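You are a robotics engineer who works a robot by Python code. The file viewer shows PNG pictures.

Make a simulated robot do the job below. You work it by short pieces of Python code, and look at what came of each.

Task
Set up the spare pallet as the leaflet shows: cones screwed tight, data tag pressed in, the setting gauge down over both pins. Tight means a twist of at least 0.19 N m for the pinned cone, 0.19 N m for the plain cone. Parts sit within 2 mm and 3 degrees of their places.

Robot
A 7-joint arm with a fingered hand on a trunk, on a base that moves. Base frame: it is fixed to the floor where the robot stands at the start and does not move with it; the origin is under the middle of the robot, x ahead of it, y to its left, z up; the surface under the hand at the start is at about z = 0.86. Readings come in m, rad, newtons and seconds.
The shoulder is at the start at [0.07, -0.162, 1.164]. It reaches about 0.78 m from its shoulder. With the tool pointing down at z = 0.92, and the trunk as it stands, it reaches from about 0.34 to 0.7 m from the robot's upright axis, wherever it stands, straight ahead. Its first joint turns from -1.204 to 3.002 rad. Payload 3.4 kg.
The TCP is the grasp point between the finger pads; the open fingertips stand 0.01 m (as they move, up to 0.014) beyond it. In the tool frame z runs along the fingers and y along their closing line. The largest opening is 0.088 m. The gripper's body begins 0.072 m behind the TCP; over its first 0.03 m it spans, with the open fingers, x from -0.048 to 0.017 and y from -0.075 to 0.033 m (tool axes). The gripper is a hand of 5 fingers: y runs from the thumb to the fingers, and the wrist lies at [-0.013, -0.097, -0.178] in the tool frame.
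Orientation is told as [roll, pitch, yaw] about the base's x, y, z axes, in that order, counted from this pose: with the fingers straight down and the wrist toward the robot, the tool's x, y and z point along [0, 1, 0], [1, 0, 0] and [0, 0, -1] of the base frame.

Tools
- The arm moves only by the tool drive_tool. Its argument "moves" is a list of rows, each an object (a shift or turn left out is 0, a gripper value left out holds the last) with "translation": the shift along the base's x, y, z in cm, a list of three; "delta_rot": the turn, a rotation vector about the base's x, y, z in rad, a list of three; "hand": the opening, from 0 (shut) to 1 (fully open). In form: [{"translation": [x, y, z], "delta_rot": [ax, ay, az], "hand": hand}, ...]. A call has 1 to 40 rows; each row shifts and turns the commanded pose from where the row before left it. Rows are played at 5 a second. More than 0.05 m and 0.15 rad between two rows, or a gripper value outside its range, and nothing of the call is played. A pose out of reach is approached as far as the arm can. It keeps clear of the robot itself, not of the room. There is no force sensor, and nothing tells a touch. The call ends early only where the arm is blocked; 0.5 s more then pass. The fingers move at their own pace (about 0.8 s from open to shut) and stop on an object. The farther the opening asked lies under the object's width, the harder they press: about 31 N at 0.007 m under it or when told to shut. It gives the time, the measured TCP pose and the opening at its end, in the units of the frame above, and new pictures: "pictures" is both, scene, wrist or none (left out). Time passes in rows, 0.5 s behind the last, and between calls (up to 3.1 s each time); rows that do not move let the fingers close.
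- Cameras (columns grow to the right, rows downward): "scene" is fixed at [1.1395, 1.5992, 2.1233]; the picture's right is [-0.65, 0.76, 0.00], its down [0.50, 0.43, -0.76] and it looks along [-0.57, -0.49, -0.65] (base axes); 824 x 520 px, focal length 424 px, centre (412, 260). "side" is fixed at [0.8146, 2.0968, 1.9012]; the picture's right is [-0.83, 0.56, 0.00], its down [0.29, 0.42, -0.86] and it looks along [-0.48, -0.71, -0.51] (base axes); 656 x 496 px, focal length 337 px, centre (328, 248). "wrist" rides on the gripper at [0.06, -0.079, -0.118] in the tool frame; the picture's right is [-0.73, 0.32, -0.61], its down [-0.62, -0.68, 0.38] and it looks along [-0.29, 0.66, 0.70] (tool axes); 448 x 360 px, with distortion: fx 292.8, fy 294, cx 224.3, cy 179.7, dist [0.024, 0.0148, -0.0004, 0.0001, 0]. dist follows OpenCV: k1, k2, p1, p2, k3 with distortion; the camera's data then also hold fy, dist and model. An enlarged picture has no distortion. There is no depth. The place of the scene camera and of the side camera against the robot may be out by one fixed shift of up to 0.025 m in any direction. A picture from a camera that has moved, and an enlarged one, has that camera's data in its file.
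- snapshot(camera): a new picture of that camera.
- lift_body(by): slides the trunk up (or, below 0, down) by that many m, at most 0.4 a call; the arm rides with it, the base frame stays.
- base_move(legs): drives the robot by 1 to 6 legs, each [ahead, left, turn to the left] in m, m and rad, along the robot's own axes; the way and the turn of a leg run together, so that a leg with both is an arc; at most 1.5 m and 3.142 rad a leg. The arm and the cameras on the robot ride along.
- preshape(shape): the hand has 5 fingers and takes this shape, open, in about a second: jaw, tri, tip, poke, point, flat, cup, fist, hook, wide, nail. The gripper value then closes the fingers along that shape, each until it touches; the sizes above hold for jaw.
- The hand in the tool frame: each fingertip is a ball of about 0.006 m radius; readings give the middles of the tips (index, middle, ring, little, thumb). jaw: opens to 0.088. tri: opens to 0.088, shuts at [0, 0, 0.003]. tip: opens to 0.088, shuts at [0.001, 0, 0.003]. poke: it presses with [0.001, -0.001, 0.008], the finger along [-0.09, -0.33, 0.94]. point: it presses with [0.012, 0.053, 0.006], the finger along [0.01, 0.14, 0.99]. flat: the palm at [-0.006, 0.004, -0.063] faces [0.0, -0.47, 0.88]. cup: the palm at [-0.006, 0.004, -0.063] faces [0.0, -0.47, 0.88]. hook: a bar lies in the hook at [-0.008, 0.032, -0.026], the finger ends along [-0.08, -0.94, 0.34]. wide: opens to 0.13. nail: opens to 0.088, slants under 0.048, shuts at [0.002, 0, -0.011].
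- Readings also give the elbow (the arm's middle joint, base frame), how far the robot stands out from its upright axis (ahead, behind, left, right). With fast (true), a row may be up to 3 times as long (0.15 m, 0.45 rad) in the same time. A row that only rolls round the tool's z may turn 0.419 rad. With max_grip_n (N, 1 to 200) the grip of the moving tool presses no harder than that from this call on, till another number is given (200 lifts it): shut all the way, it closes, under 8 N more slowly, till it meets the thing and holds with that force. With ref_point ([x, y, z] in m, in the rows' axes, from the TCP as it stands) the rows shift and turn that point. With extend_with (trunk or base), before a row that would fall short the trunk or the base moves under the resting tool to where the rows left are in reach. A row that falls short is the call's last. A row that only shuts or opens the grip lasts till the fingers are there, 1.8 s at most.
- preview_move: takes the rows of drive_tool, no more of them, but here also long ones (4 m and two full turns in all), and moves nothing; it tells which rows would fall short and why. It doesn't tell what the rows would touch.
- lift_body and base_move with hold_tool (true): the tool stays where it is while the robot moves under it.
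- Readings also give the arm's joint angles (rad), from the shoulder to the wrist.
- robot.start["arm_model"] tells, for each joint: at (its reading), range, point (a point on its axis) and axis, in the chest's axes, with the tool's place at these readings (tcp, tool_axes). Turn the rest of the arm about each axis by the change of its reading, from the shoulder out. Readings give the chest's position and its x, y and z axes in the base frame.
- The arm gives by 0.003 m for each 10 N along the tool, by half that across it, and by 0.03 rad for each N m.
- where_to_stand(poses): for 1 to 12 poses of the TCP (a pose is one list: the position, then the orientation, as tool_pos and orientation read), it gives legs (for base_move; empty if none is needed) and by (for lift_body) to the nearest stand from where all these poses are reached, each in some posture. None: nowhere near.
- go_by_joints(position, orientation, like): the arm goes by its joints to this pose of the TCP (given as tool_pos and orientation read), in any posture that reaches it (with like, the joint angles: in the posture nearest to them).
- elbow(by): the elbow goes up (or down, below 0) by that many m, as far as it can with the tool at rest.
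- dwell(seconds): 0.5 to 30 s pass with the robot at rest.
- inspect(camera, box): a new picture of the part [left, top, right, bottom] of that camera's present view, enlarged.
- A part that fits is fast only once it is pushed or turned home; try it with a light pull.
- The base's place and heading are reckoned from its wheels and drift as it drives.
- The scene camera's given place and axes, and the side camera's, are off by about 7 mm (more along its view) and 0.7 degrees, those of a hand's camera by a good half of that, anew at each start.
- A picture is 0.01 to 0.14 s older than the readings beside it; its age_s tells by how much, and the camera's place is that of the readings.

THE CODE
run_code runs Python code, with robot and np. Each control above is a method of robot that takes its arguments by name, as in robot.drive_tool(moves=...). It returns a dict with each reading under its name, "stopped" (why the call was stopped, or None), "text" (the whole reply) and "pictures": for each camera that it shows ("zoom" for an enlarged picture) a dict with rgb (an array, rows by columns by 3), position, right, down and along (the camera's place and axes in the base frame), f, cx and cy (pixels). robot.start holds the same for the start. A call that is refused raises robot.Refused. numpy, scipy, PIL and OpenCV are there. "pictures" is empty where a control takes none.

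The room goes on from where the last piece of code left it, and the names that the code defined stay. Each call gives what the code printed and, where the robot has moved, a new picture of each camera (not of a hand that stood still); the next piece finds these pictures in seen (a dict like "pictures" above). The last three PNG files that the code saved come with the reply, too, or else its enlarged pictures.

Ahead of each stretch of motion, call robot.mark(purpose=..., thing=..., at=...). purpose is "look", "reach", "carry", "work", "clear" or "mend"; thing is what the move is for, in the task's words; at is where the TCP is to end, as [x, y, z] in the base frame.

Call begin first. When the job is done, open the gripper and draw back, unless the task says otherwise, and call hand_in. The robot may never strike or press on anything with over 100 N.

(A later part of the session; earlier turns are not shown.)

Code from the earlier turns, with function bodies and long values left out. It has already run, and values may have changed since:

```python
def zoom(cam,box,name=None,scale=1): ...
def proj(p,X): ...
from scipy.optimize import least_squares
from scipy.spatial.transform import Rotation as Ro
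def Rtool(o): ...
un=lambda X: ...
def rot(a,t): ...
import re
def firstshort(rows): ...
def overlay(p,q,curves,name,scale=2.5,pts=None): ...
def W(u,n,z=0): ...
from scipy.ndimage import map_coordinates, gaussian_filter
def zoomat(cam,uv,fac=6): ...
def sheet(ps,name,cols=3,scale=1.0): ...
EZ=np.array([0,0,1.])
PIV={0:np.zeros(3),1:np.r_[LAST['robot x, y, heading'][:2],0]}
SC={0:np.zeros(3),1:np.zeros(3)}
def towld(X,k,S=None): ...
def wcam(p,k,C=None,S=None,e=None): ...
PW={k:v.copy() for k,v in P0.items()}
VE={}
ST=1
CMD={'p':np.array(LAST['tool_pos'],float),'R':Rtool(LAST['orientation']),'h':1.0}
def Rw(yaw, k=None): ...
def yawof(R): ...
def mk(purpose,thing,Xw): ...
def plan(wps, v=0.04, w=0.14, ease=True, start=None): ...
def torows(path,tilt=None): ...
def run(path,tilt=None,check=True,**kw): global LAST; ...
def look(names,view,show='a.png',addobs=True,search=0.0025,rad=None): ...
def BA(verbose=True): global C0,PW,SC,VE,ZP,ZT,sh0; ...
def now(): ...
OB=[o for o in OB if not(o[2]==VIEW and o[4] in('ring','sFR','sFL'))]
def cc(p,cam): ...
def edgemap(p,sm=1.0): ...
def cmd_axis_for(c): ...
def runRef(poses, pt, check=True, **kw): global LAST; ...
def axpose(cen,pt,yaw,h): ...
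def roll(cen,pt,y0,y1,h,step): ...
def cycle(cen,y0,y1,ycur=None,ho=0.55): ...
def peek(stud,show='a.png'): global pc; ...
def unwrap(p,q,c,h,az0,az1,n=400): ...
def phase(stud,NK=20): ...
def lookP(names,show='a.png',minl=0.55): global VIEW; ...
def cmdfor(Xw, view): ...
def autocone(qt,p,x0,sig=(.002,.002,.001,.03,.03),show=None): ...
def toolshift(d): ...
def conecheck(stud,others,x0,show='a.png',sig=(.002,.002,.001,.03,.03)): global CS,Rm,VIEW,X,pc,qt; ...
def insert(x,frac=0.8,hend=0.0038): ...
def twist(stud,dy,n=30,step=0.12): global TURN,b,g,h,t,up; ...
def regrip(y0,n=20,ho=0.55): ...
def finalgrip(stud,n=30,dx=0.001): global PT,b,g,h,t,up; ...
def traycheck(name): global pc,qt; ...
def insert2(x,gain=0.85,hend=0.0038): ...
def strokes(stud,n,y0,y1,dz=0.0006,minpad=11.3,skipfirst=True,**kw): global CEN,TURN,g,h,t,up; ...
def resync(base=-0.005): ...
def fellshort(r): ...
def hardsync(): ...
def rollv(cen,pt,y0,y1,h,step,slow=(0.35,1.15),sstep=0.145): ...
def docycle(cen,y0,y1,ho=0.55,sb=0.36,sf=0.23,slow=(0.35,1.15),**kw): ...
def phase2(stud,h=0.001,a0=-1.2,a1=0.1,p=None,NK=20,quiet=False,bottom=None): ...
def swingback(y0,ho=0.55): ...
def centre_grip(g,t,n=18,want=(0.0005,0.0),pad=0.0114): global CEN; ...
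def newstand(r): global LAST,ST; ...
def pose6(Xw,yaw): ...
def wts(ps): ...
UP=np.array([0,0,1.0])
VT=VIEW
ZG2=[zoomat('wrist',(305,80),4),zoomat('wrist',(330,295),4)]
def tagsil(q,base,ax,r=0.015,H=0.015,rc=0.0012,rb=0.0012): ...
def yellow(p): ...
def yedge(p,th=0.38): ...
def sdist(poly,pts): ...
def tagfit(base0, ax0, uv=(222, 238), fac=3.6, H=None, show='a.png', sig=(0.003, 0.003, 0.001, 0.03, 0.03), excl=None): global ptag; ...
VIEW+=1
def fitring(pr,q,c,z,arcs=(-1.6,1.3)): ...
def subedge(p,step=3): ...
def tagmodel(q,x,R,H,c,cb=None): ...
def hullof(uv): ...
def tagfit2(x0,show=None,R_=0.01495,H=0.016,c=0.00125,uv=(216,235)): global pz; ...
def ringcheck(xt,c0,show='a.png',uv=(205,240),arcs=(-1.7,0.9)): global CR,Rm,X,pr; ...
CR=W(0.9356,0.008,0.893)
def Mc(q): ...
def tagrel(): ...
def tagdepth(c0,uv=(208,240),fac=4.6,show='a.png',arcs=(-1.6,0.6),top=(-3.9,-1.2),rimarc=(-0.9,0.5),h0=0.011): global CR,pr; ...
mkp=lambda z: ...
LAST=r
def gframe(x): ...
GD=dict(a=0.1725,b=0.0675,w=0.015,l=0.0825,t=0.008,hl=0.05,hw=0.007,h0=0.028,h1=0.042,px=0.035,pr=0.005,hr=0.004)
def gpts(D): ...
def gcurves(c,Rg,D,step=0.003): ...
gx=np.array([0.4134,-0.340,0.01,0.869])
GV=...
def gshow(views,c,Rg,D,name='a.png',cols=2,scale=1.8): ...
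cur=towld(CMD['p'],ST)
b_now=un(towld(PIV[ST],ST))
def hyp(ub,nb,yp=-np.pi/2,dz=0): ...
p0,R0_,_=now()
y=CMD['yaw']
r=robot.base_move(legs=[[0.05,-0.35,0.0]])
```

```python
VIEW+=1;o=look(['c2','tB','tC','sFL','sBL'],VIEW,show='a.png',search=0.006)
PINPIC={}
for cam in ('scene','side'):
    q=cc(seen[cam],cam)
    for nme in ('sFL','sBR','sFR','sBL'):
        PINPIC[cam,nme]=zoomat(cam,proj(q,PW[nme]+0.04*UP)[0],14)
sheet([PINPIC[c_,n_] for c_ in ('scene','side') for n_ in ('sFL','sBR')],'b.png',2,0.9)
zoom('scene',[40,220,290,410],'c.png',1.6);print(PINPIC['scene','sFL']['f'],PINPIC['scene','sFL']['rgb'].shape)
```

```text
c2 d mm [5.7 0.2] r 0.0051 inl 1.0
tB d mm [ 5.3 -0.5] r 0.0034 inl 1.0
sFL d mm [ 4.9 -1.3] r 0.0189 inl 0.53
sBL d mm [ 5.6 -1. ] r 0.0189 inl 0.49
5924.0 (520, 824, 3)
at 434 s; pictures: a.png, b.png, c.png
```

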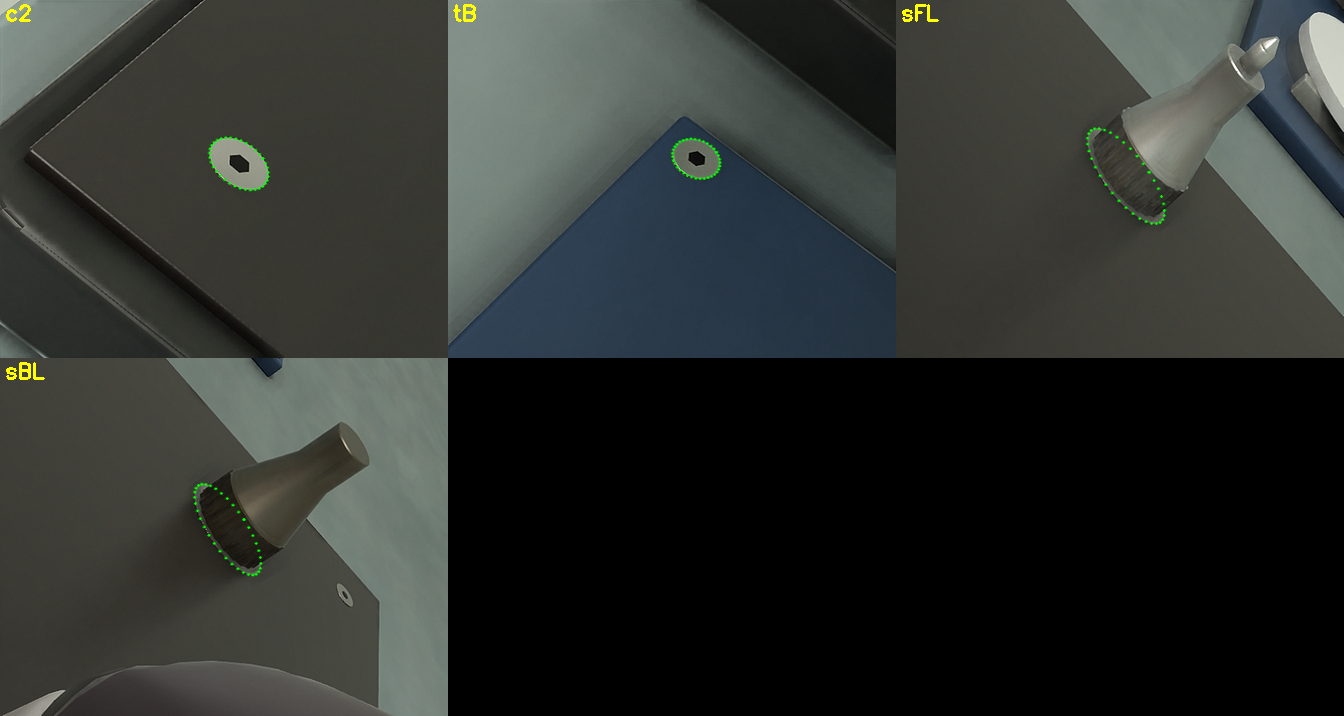

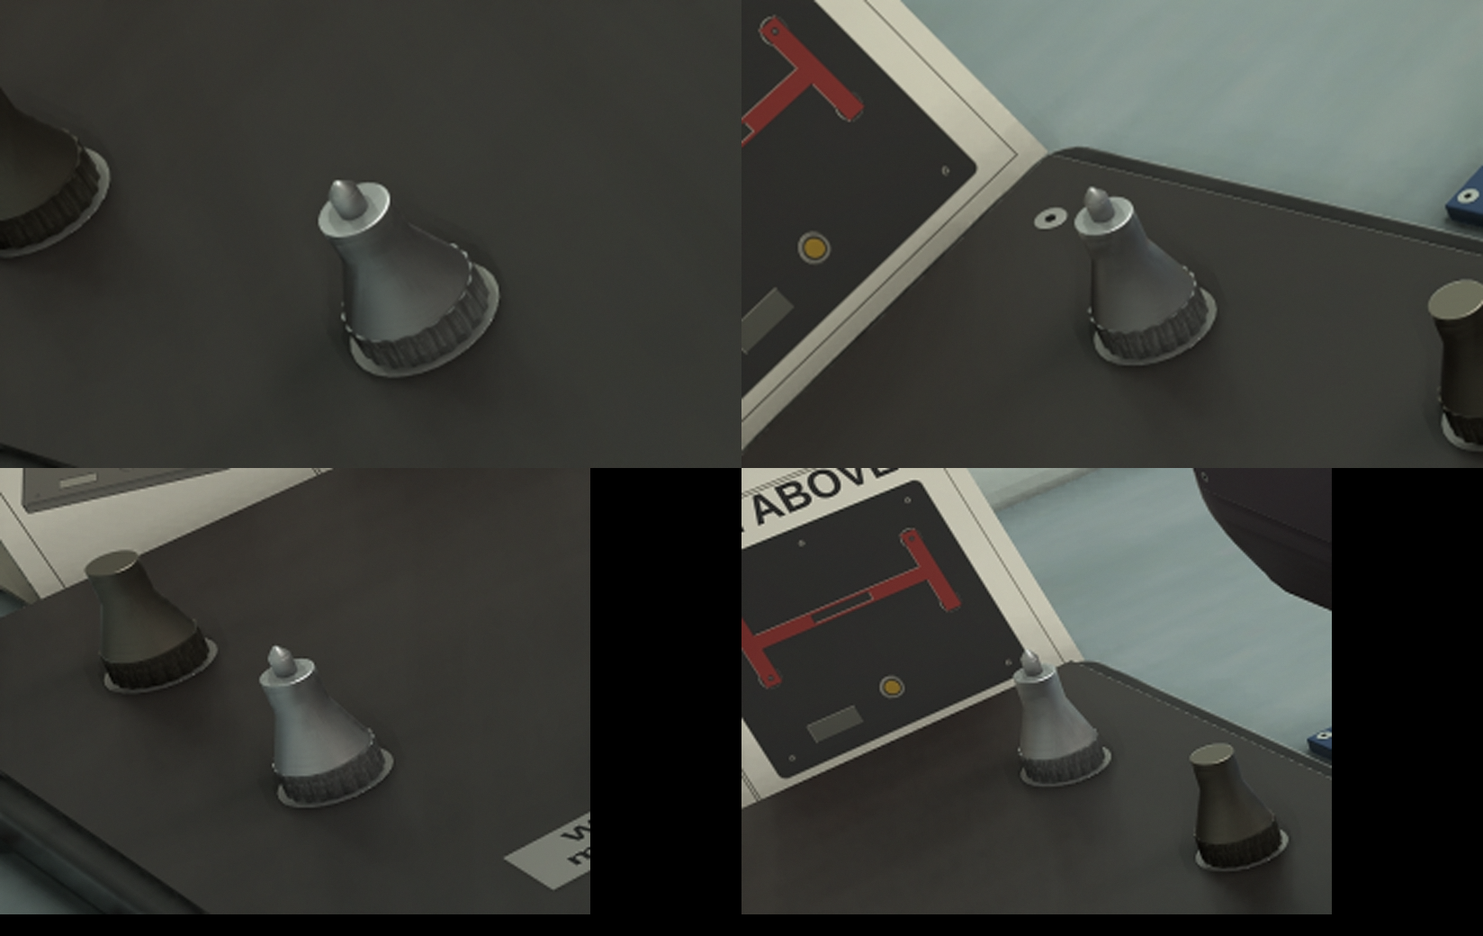

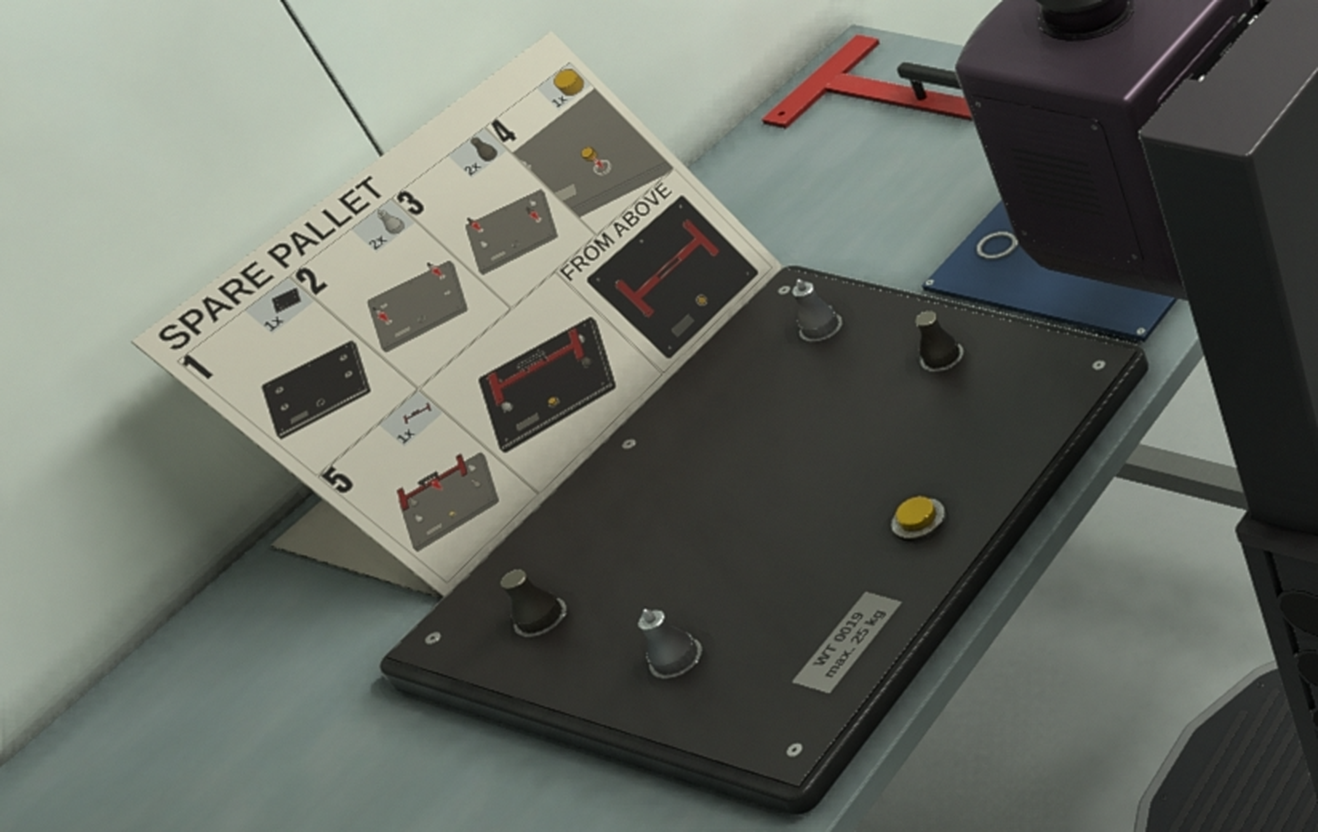

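```python
for n in o: OB.append(o[n])
BA()
yg=-np.pi/2+0.01
hc=W(0.4134,-0.340,0.9035)
CMD['R']=Rw(yawof(CMD['R']));CMD['yaw']=yawof(CMD['R']) if False else CMD['yaw']
print(CMD['yaw'],yawof(CMD['R']),yawof(Rtool(LAST['orientation'])))
pa=plan([(W(0.50,-0.20,1.0),0.1,0.55),(W(0.425,-0.325,0.985),-1.3,0.5),(hc+0.048*UP,yg,0.5)],v=0.04,w=0.145)
print(len(pa),firstshort(torows(pa)[0])[1][:200])
```

```text
cost 33.0 n 130 wrist [ 0.     -0.0012 -0.0079  0.006  -0.0004  0.0005]
SC {0: array([0., 0., 0.]), 1: array([ 0.012 , -0.0057, -0.0186]), 2: array([ 0.0129, -0.0072, -0.0178]), 3: array([ 0.0043, -0.0037, -0.0169])}
zs {'pal': 0.8891, 'tray': 0.8693, 'g': 0.8686, 'cone': 0.9181}
  view 13 [0.1 0.  0.2] [ 0.2 -0.  -0.7]
  view 14 [-0.3  0.5 -0.1] [0.1 0.7 0.4]
  view 15 [ 0.3 -0.6  0.3] [-0.3 -0.3  0.1]
  view 17 [ 0. -0.  0.] [ 0.3  0.2 -0. ]
1.5499929586268415 1.5510623978119336 1.5487668556652654
24 every row is in reach
fingertips at the last pose, as now bent (base frame): [[0.493, -0.164, 0.947], [0.487, -0.151, 0.948], [0.48, -0.139, 0.951], [0.474, -0.128, 0.961], [0.55, -0.132, 0.948]]
at 434 s; pictures: scene, wrist, side
```

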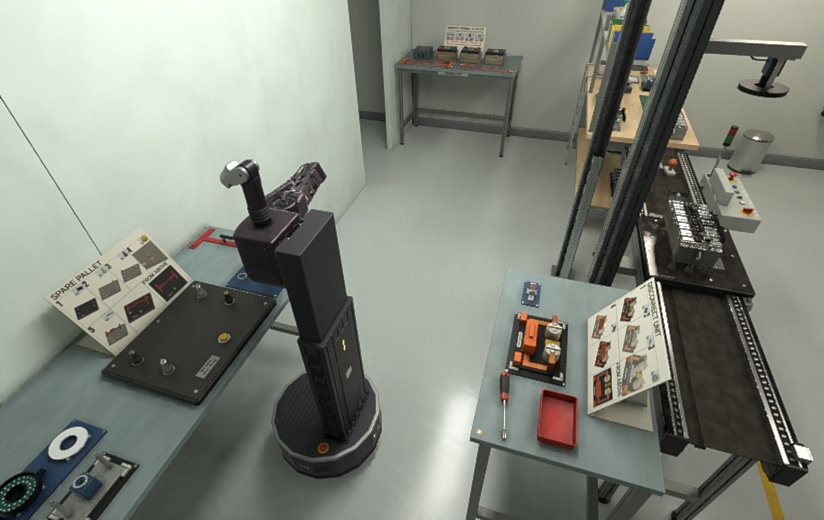

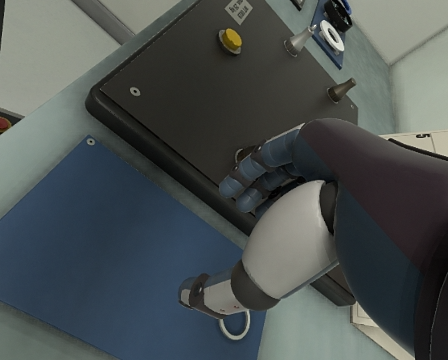

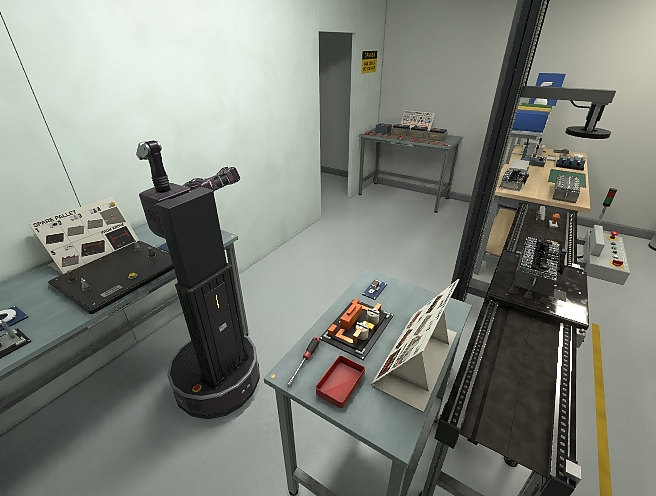

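```python
mk('reach','setting gauge',hc+0.003*UP)
run(pa);print(LAST['joint angles'],un(towld(np.array(LAST['elbow']),ST)))
VIEW+=1;VH=VIEW
full=robot.snapshot(camera='wrist')['pictures']['wrist']
overlay(full,wcam(full,ST),gcurves(*gframe(gx),GD),'a.png',2.5)
```

```text
t 439.6 tcp [ 0.4107 -0.3407  0.95  ] yaw -1.5612 err mm [-2.7 -0.7 -1.5] rot err [ 0.0037  0.0039 -0.0004] gap 0.0442 stopped None
  ! joints allow a turn about the tool's z of [0.349, -1.571]
[1.59, 0.613, -2.175, 1.103, 1.279, -1.384, 2.182] [ 0.4415 -0.1045  1.2476]
at 440 s; pictures: scene, wrist, side, a.png
```

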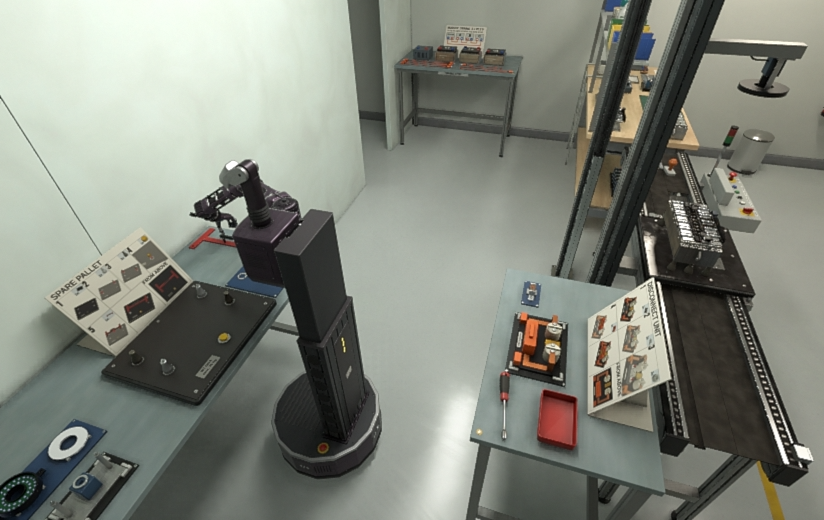

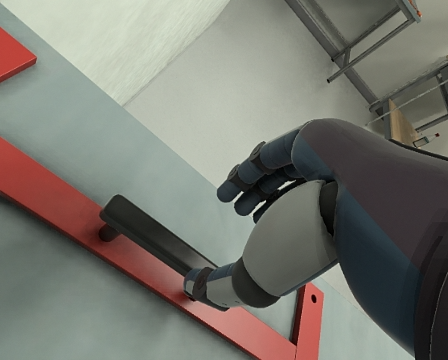

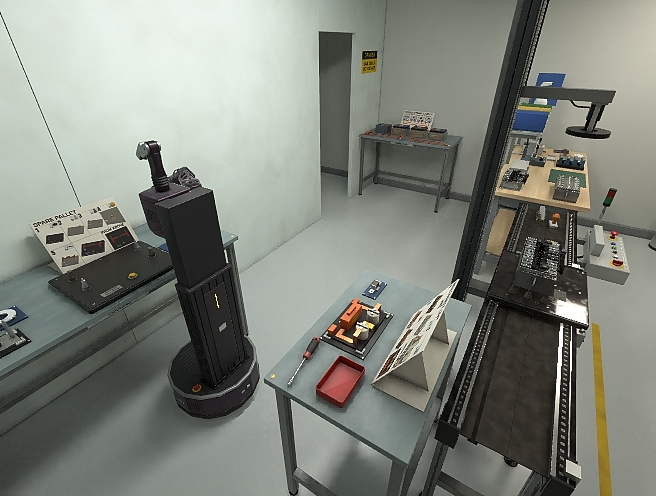

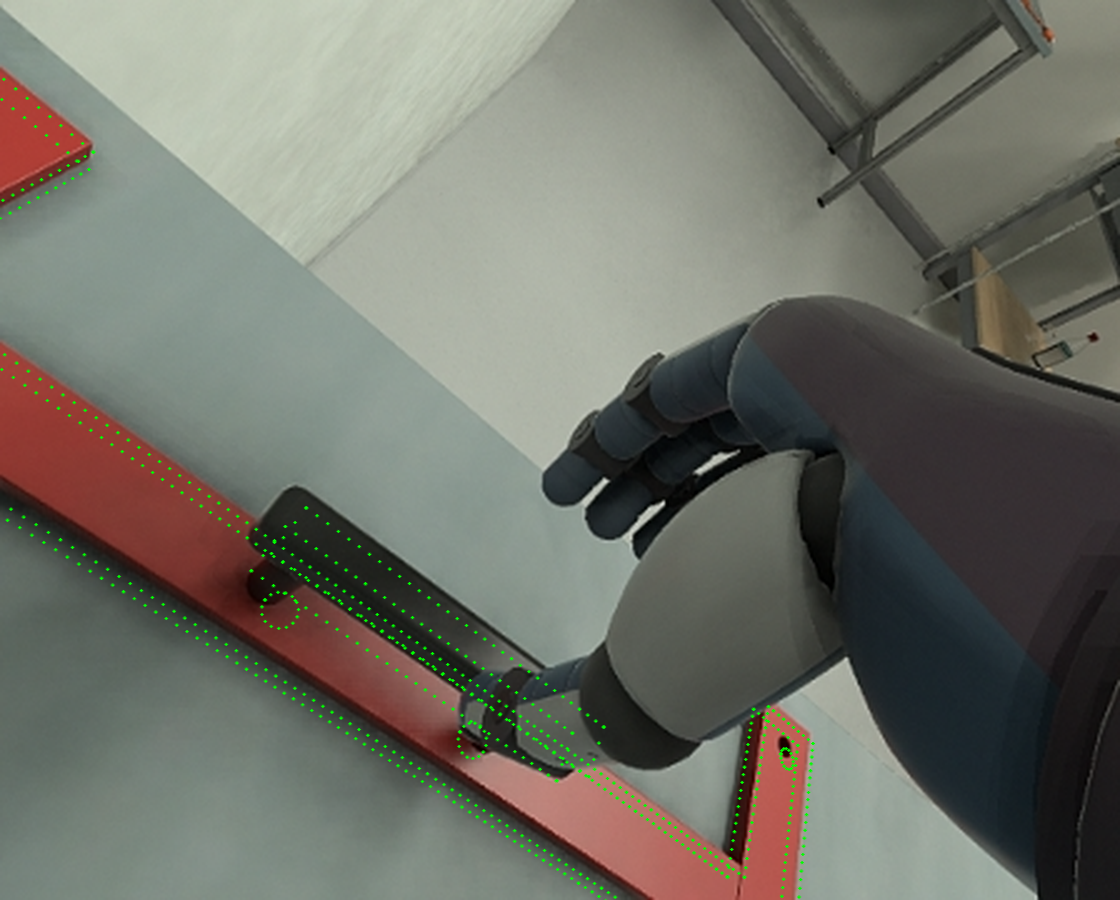

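```python
from matplotlib.path import Path as MPath
```

```text
Traceback (most recent call last):
  File "code129", line 1, in <module>
    from matplotlib.path import Path as MPath
ModuleNotFoundError: No module named 'matplotlib'
at 440 s; pictures: none, as the robot has not moved
```

```python
HV=[zoomat('wrist',uv,f_) for uv,f_ in (((38,62),5.5),((60,195),3.5),((150,255),3.2),((285,320),4.5))]
sheet(HV,'a.png',2,1.7)
```

```text
at 440 s; pictures: a.png
```

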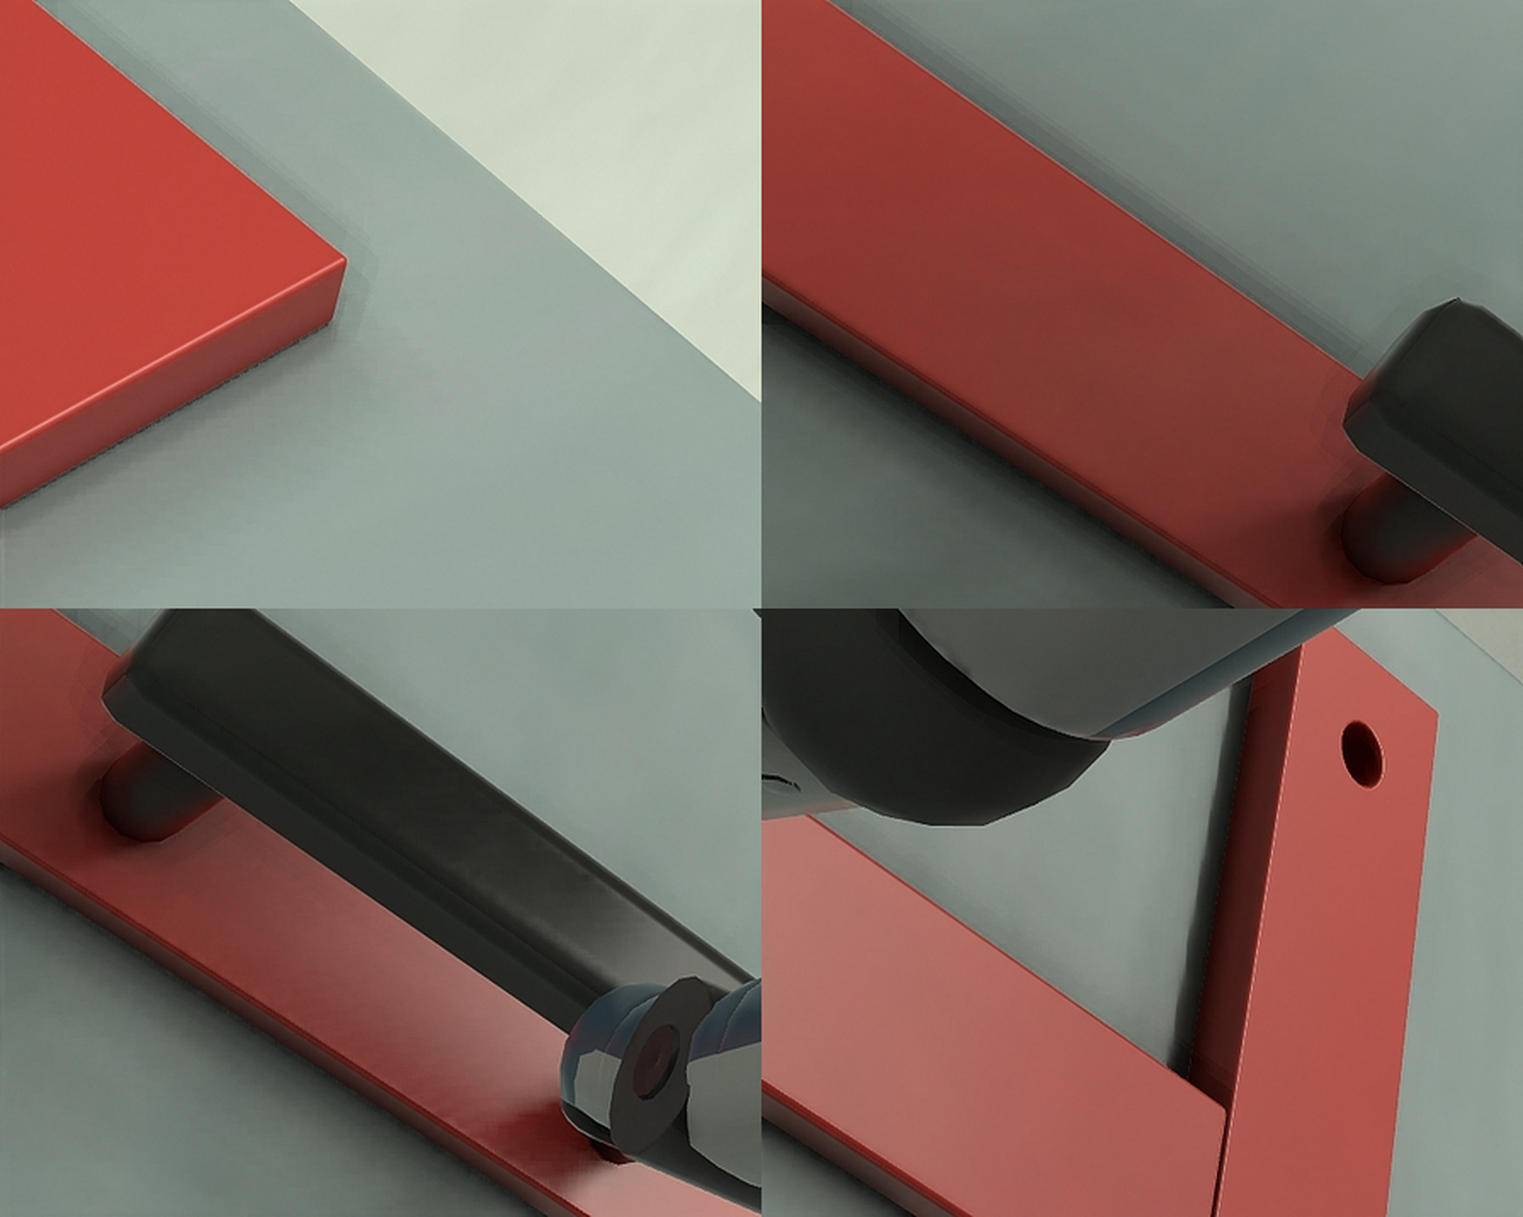

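```python
dd=un(PW['sFL'])-un(PW['sBR']);print('pin diag',np.linalg.norm(dd[:2]),'long',np.linalg.norm(PW['sFL']-PW['sFR']),np.linalg.norm(PW['sBL']-PW['sBR']),'short',np.linalg.norm(PW['sFL']-PW['sBL']),np.linalg.norm(PW['sFR']-PW['sBR']))
GD.update(wc=0.015)
def gpts(D):
    a,w,l,wc=D['a'],D['w'],D['l'],D['wc']
    return np.array([[a+w,l],[a-w,l],[a-w,wc],[-a+w,wc],[-a+w,l],[-a-w,l],[-a-w,-l],[-a+w,-l],[-a+w,-wc],[a-w,-wc],[a-w,-l],[a+w,-l]])
_L=np.linalg.norm(np.diff(np.vstack([gpts(GD),gpts(GD)[:1]]),axis=0),axis=1)
SMP=[(i,s) for i in range(12) for s in np.linspace(0.0025/_L[i],1-0.0025/_L[i],max(3,int(_L[i]/0.003)))]
SI=np.array([s[0] for s in SMP]);SS=np.array([s[1] for s in SMP]);NH=16
def gmodel(D,camloc,low=None):
    P=gpts(D);A=P[SI];B=P[(SI+1)%12];T=(B-A)/np.linalg.norm(B-A,axis=1)[:,None];N=np.stack([T[:,1],-T[:,0]],1);Q=A+(B-A)*SS[:,None]
    if low is None: low=((camloc[:2]-Q)*N).sum(1)>0
    Q=np.c_[Q-N*0.0001,np.where(low,-D['t']+0.0001,-0.0001)];T=np.c_[T,0*SS];N=np.c_[N*0.5,np.where(low,-1.,0)]+np.c_[N*~low[:,None],0*SS]
    an=np.linspace(0,2*np.pi,NH,endpoint=False);u=np.stack([np.cos(an),np.sin(an),0*an],1);tt=np.stack([-np.sin(an),np.cos(an),0*an],1)
    H=[np.array([s*D['a'],s*D['b'],0])+u*D['hr'] for s in (1,-1)]
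    return np.vstack([Q]+H),np.vstack([T,tt,tt]),np.vstack([N,-u,-u]),low
def redmaps(p):
    if '_red' not in p:
        f=gaussian_filter(p['rgb'].astype(float),(0.7,0.7,0));p['_red']=(f[...,0]-f[...,1]);p['_R']=f[...,0]
    return p['_red'],p['_R']
def gmatch(p,q,c,Rg,D,rng_mm):
    Q,T,N,low=gmodel(D,(q['position']-c)@Rg);Xw=c+Q@Rg.T;dep=(Xw-q['position'])@q['along']
    uv=proj(q,Xw);tv=proj(q,Xw+1e-4*T@Rg.T)-uv;tv/=np.linalg.norm(tv,axis=1)[:,None];nv=np.stack([tv[:,1],-tv[:,0]],1)
    nv*=np.sign(((proj(q,Xw+1e-4*N@Rg.T)-uv)*nv).sum(1))[:,None];red,RR=redmaps(p);Hh,Ww=red.shape;out=[]
    for i in range(len(Q)):
        if dep[i]<0.03: continue
        hole=i>=len(SI);px=q['f']/dep[i]/1000;rg=max(2.5,min(rng_mm,1.5 if hole else 99)*px);s=np.arange(-rg-3,rg+3,0.25);P=uv[i]+np.outer(s,nv[i])
        ok=(P[:,0]>1)&(P[:,1]>1)&(P[:,0]<Ww-2)&(P[:,1]<Hh-2)
        if ok.mean()<(0.5 if rng_mm>2 else 1): continue
        s=s[ok];P=P[ok];v=map_coordinates(red,[P[:,1],P[:,0]],order=1)
        if len(v)<28: continue
        ins=np.minimum(v[:-24],v[4:-20]);outs=np.maximum(v[20:-4],v[24:])
        good=(ins>(30 if hole else 9))&(outs<(0.55*ins if hole else 2))
        if not good.any(): continue
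        ks=np.where(good)[0]+12;g_=-np.gradient(v);k=ks[np.argmax(g_[ks]*np.exp(-0.5*(s[ks]/rg/1.5)**2))]
        den=g_[k-1]-2*g_[k]+g_[k+1];off=np.clip(0.5*(g_[k-1]-g_[k+1])/den,-1,1) if den<0 else 0
        out.append((i,*(uv[i]+nv[i]*(s[k]+0.25*off)),*nv[i],0.5 if (not hole and low[i]) else 1.0))
    return np.array(out).reshape(-1,6),low
def gres(q,c,Rg,D,m):
    M,low=m
    if not len(M): return np.zeros(0)
    Q=gmodel(D,None,low)[0][M[:,0].astype(int)];return ((proj(q,c+Q@Rg.T)-M[:,1:3])*M[:,3:5]).sum(1)*M[:,5]
def gfit(groups_,poses,D,dims=(),rngs=(6,3,1.2,0.6),sig=(0.01,0.01,0.002,0.005,0.005,0.05),quiet=False):
    # groups_: list of lists of (p,q); one gauge pose each
    D=dict(D);n=len(groups_);x=np.zeros(6*n+len(dims));sg=np.r_[np.tile(sig,n),[0.002]*len(dims)]
    def unp(x):
        Dn=dict(D);Dn.update({k:D[k]+x[6*n+j] for j,k in enumerate(dims)})
        return [(poses[g][0]+x[6*g:6*g+3],Ro.from_rotvec(x[6*g+3:6*g+6]).as_matrix()@poses[g][1]) for g in range(n)],Dn
    for rg in rngs:
        Pn,Dn=unp(x);ms=[[gmatch(p,q,*Pn[g],Dn,rg) for p,q in groups_[g]] for g in range(n)]
        def f(x):
            Pn,Dn=unp(x);return np.concatenate([gres(q,*Pn[g],Dn,m)/0.5 for g in range(n) for (p,q),m in zip(groups_[g],ms[g])]+[x/sg*3])
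        for fs in (max(1,rg*3),max(1,rg)): s=least_squares(f,x,loss='cauchy',f_scale=fs,x_scale=sg);x=s.x
    Pn,Dn=unp(x)
    if not quiet: print('n',[[len(m[0]) for m in g] for g in ms],'med px',np.median(np.abs(s.fun[:-len(x)])*0.5).round(2),{k:round(Dn[k]*1000,2) for k in dims})
    return Pn,Dn
def gsay(c,Rg):
    ex=un(Rg[:,0]);print('  centre',un(c),'heading %.4f'%np.arctan2(ex[0],-ex[1]),'normal',un(Rg[:,2]))
P0=gframe(gx)
grp=[[(p,wcam(p,ST)) for p in HV],[GV[0]],[GV[1],(ZG2[1],wcam(ZG2[1],2,e=VE[VT]))],[GV[2]],[GV[3]],[GV[4]]]
Pn,_=gfit(grp[:1],[P0],GD);gsay(*Pn[0])
Pn,GD2=gfit(grp,[Pn[0]]+[P0]*5,GD,dims=('w','wc','l','t','hr'),rngs=(2.5,1.2,0.6,0.5))
for P_ in Pn: gsay(*P_)
gshow(grp[0],*Pn[0],GD2,scale=1.7)
```

```text
pin diag 0.3705224689543132 long 0.3452588829564283 0.34520503342668185 short 0.13496625748122754 0.13488276992579537
n [[20, 22, 2, 81]] med px 0.15 {}
  centre [ 0.4109 -0.3415  0.869 ] heading 0.0127 normal [0.0073 0.0018 1.    ]
n [[20, 39, 30, 90], [231], [173, 61], [183], [235], [283]] med px 0.09 {'w': np.float64(15.03), 'wc': np.float64(13.78), 'l': np.float64(81.83), 't': np.float64(7.44), 'hr': np.float64(4.12)}
  centre [ 0.4096 -0.3416  0.8692] heading 0.0118 normal [-1.9e-03  3.0e-04  1.0e+00]
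  centre [ 0.4135 -0.3396  0.8684] heading 0.0131 normal [-5.e-04  8.e-04  1.e+00]
  centre [ 0.4133 -0.34    0.8682] heading 0.0116 normal [-0.0012  0.001   1.    ]
  centre [ 0.4134 -0.3395  0.868 ] heading 0.0142 normal [-3.0e-04  1.6e-03  1.0e+00]
  centre [ 0.4129 -0.3406  0.8688] heading 0.0097 normal [-0.e+00 -1.e-04  1.e+00]
  centre [ 0.4136 -0.3396  0.8688] heading 0.0109 normal [1.e-04 2.e-04 1.e+00]
at 440 s; pictures: a.png
```

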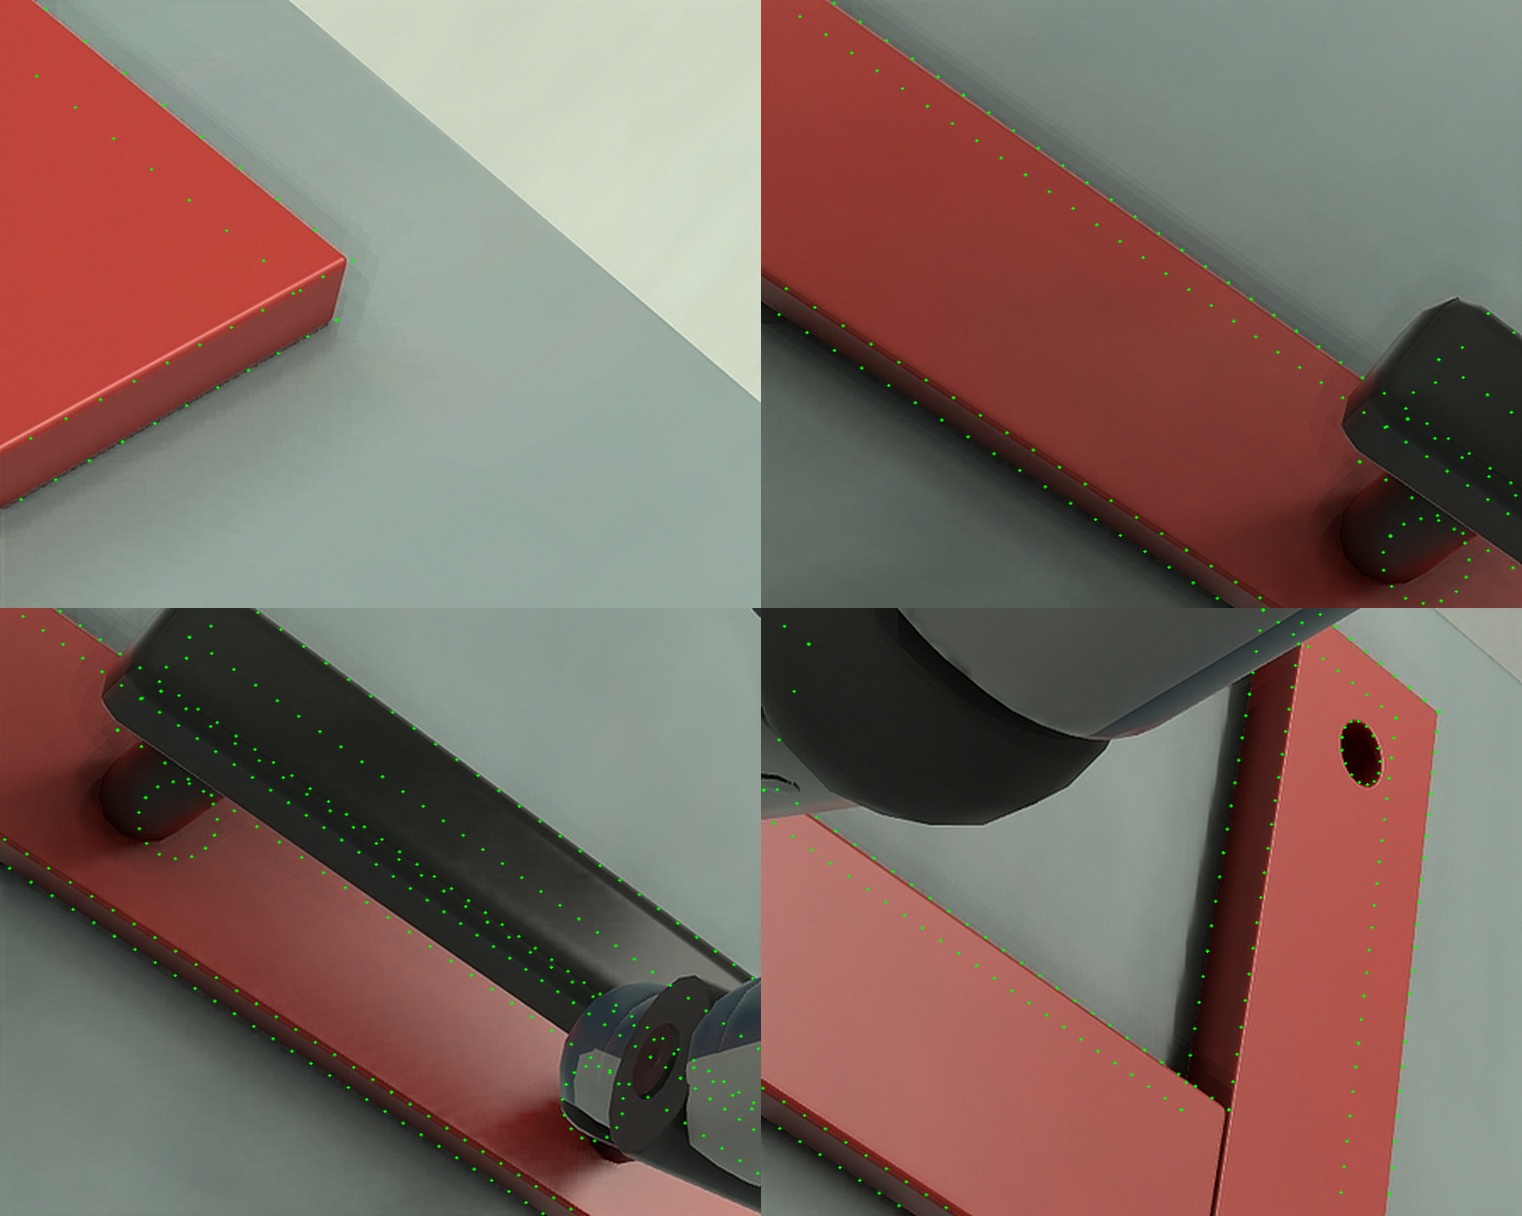

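```python
GD=dict(GD2,hl=0.053,px=0.040,h0=0.0285,h1=0.0425)
CAMT=np.array([0.063,-0.0834,-0.124])
def tooltrue():
    q=wcam(robot.snapshot(camera='wrist')['pictures']['wrist'],ST);Rm=rot(EZ,SC[ST][2])@Rtool(LAST['orientation'])
    return q['position']-Rm@CAMT,Rm
Gc,Gr=Pn[0];Xt,Rt_=tooltrue();print(un(Xt),'gauge in tool',((Gc-Xt)@Rt_*1000).round(1),(Gr[:,0]@Rt_).round(4))
goal=Gc+0.0375*UP-Rt_@np.array([-0.003,0.0,0]);d=rot(EZ,-SC[ST][2])@(goal-Xt);print(un(goal-Xt))
p0=CMD['p'].copy();y=CMD['yaw']+0.002
run([(p0+d*[a_,a_,b_],y,h_) for a_,b_,h_ in ((0.6,0.25,0.48),(1,0.6,0.45),(1,0.9,0.42),(1,1,0.42))])
def hviews(c,Rg,pts=((0.16,-0.075,5),(0.09,0,3),(0.03,0.01,3),(-0.09,0.0,4),(-0.17,-0.045,4.5))):
    qf=wcam(robot.snapshot(camera='wrist')['pictures']['wrist'],ST)
    return [(p,wcam(p,ST)) for p in [zoomat('wrist',proj(qf,c+Rg@np.array([a_,b_,0]))[0],f_) for a_,b_,f_ in pts]]
vs=hviews(Gc,Gr);Pn2,_=gfit([vs],[(Gc,Gr)],GD);gsay(*Pn2[0]);Xt,Rt_=tooltrue();print('gauge in tool',((Pn2[0][0]-Xt)@Rt_*1000).round(1),(Pn2[0][1][:,0]@Rt_).round(4))
gshow(vs,*Pn2[0],GD,cols=3,scale=1.2)
```

```text
[ 0.4096 -0.3414  0.9505] gauge in tool [ 0.7 -0.2 81.4] [ 1.     -0.0022 -0.0054]
[ 0.0001 -0.0033 -0.0439]
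t 441.1 tcp [ 0.411  -0.3439  0.9066] yaw -1.5592 err mm [-2.5 -0.6 -1. ] rot err [ 0.0037  0.0039 -0.0004] gap 0.0377 stopped None
  ! joints allow a turn about the tool's z of [0.349, -1.571]
n [[18, 42, 29, 55, 53]] med px 0.08 {}
  centre [ 0.4105 -0.343   0.8695] heading 0.0109 normal [-1.7e-03  4.0e-04  1.0e+00]
gauge in tool [-3.2  0.1 37.8] [ 1.0e+00  7.0e-04 -5.4e-03]
at 441 s; pictures: scene, wrist, side, a.png
```

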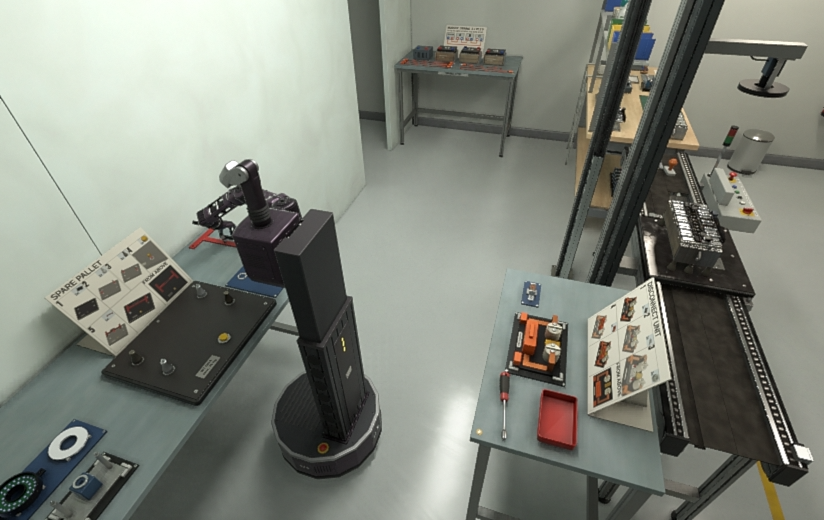

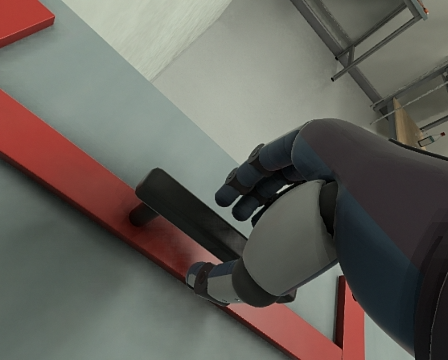

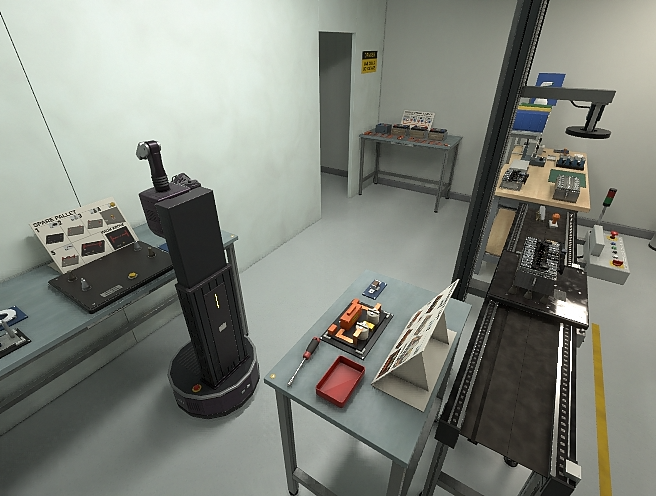

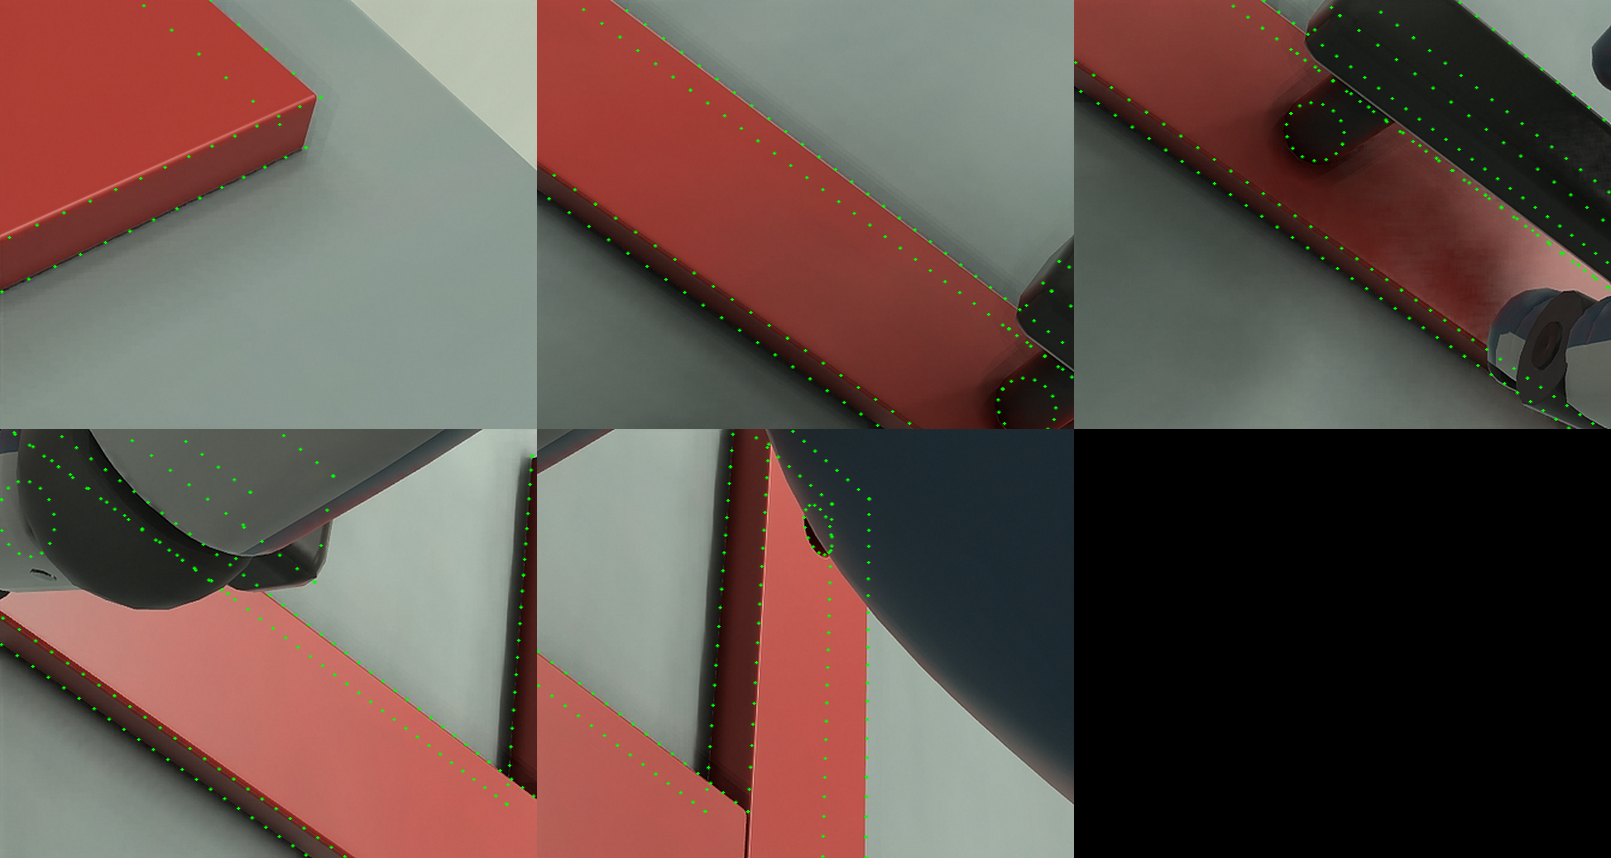

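```python
p0=CMD['p']+toolshift([-0.0025,0]);y=CMD['yaw']
run([(p0,y,0.3),(p0,y,0.0)],max_grip_n=22);print(LAST['fingertips'])
mk('carry','setting gauge',W(0.935,-0.161,0.983))
run([(p0+d_*UP,y,0.0) for d_ in (0.003,0.009,0.018,0.025)]);print(LAST['fingertips'])
GT=((Pn2[0][0]-Xt)@Rt_+[0.0025,0,0],Rt_.T@Pn2[0][1])
def ginhand(show='a.png',rngs=(8,4,2,1,0.6)):
    global GT,Gc,Gr,Xt,Rt_,vs
    Xt,Rt_=tooltrue();c=Xt+Rt_@GT[0];Rg=Rt_@GT[1]
    vs=hviews(c,Rg);P_,_=gfit([vs],[(c,Rg)],GD,rngs=rngs,sig=(0.01,0.01,0.01,0.05,0.05,0.05));Gc,Gr=P_[0];gsay(Gc,Gr)
    GT=((Gc-Xt)@Rt_,Rt_.T@Gr);print('  gauge in tool',(GT[0]*1000).round(1),'long axis',GT[1][:,0].round(4),'normal',GT[1][:,2].round(4))
    if show: gshow(vs,Gc,Gr,GD,name=show,cols=3,scale=1.2)
ginhand()
```

```text
t 443.1 tcp [ 0.4102 -0.3422  0.9086] yaw -1.5562 err mm [-3.3 -1.4  1. ] rot err [0.005  0.0035 0.0026] gap 0.0097 stopped None
  ! joints allow a turn about the tool's z of [0.349, -1.571]
[[0.0005, 0.0081, 0.0029], [-0.0087, 0.0086, 0.0011], [-0.0223, 0.0087, -0.0002], [-0.0345, 0.0058, -0.0105], [-0.0005, -0.0132, 0.0025]]
t 444.3 tcp [ 0.411  -0.3417  0.932 ] yaw -1.5592 err mm [-2.5 -0.9 -0.6] rot err [ 0.0023  0.0022 -0.0004] gap 0.0077 stopped None
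  ! joints allow a turn about the tool's z of [0.349, -1.571]
[[0.0086, 0.0079, 0.003], [-0.0086, 0.0078, 0.004], [-0.0226, 0.0083, -0.0005], [-0.0345, 0.0058, -0.0105], [0.0019, -0.014, 0.0015]]
n [[16, 40, 33, 16, 5]] med px 0.26 {}
  centre [ 0.4134 -0.3514  0.8924] heading -0.0777 normal [ 0.0184 -0.0219  0.9996]
  gauge in tool [ 9.  -3.3 38.2] long axis [0.9959 0.0891 0.0175] normal [ 0.0191 -0.0172 -0.9997]
at 444 s; pictures: scene, wrist, side, a.png
```

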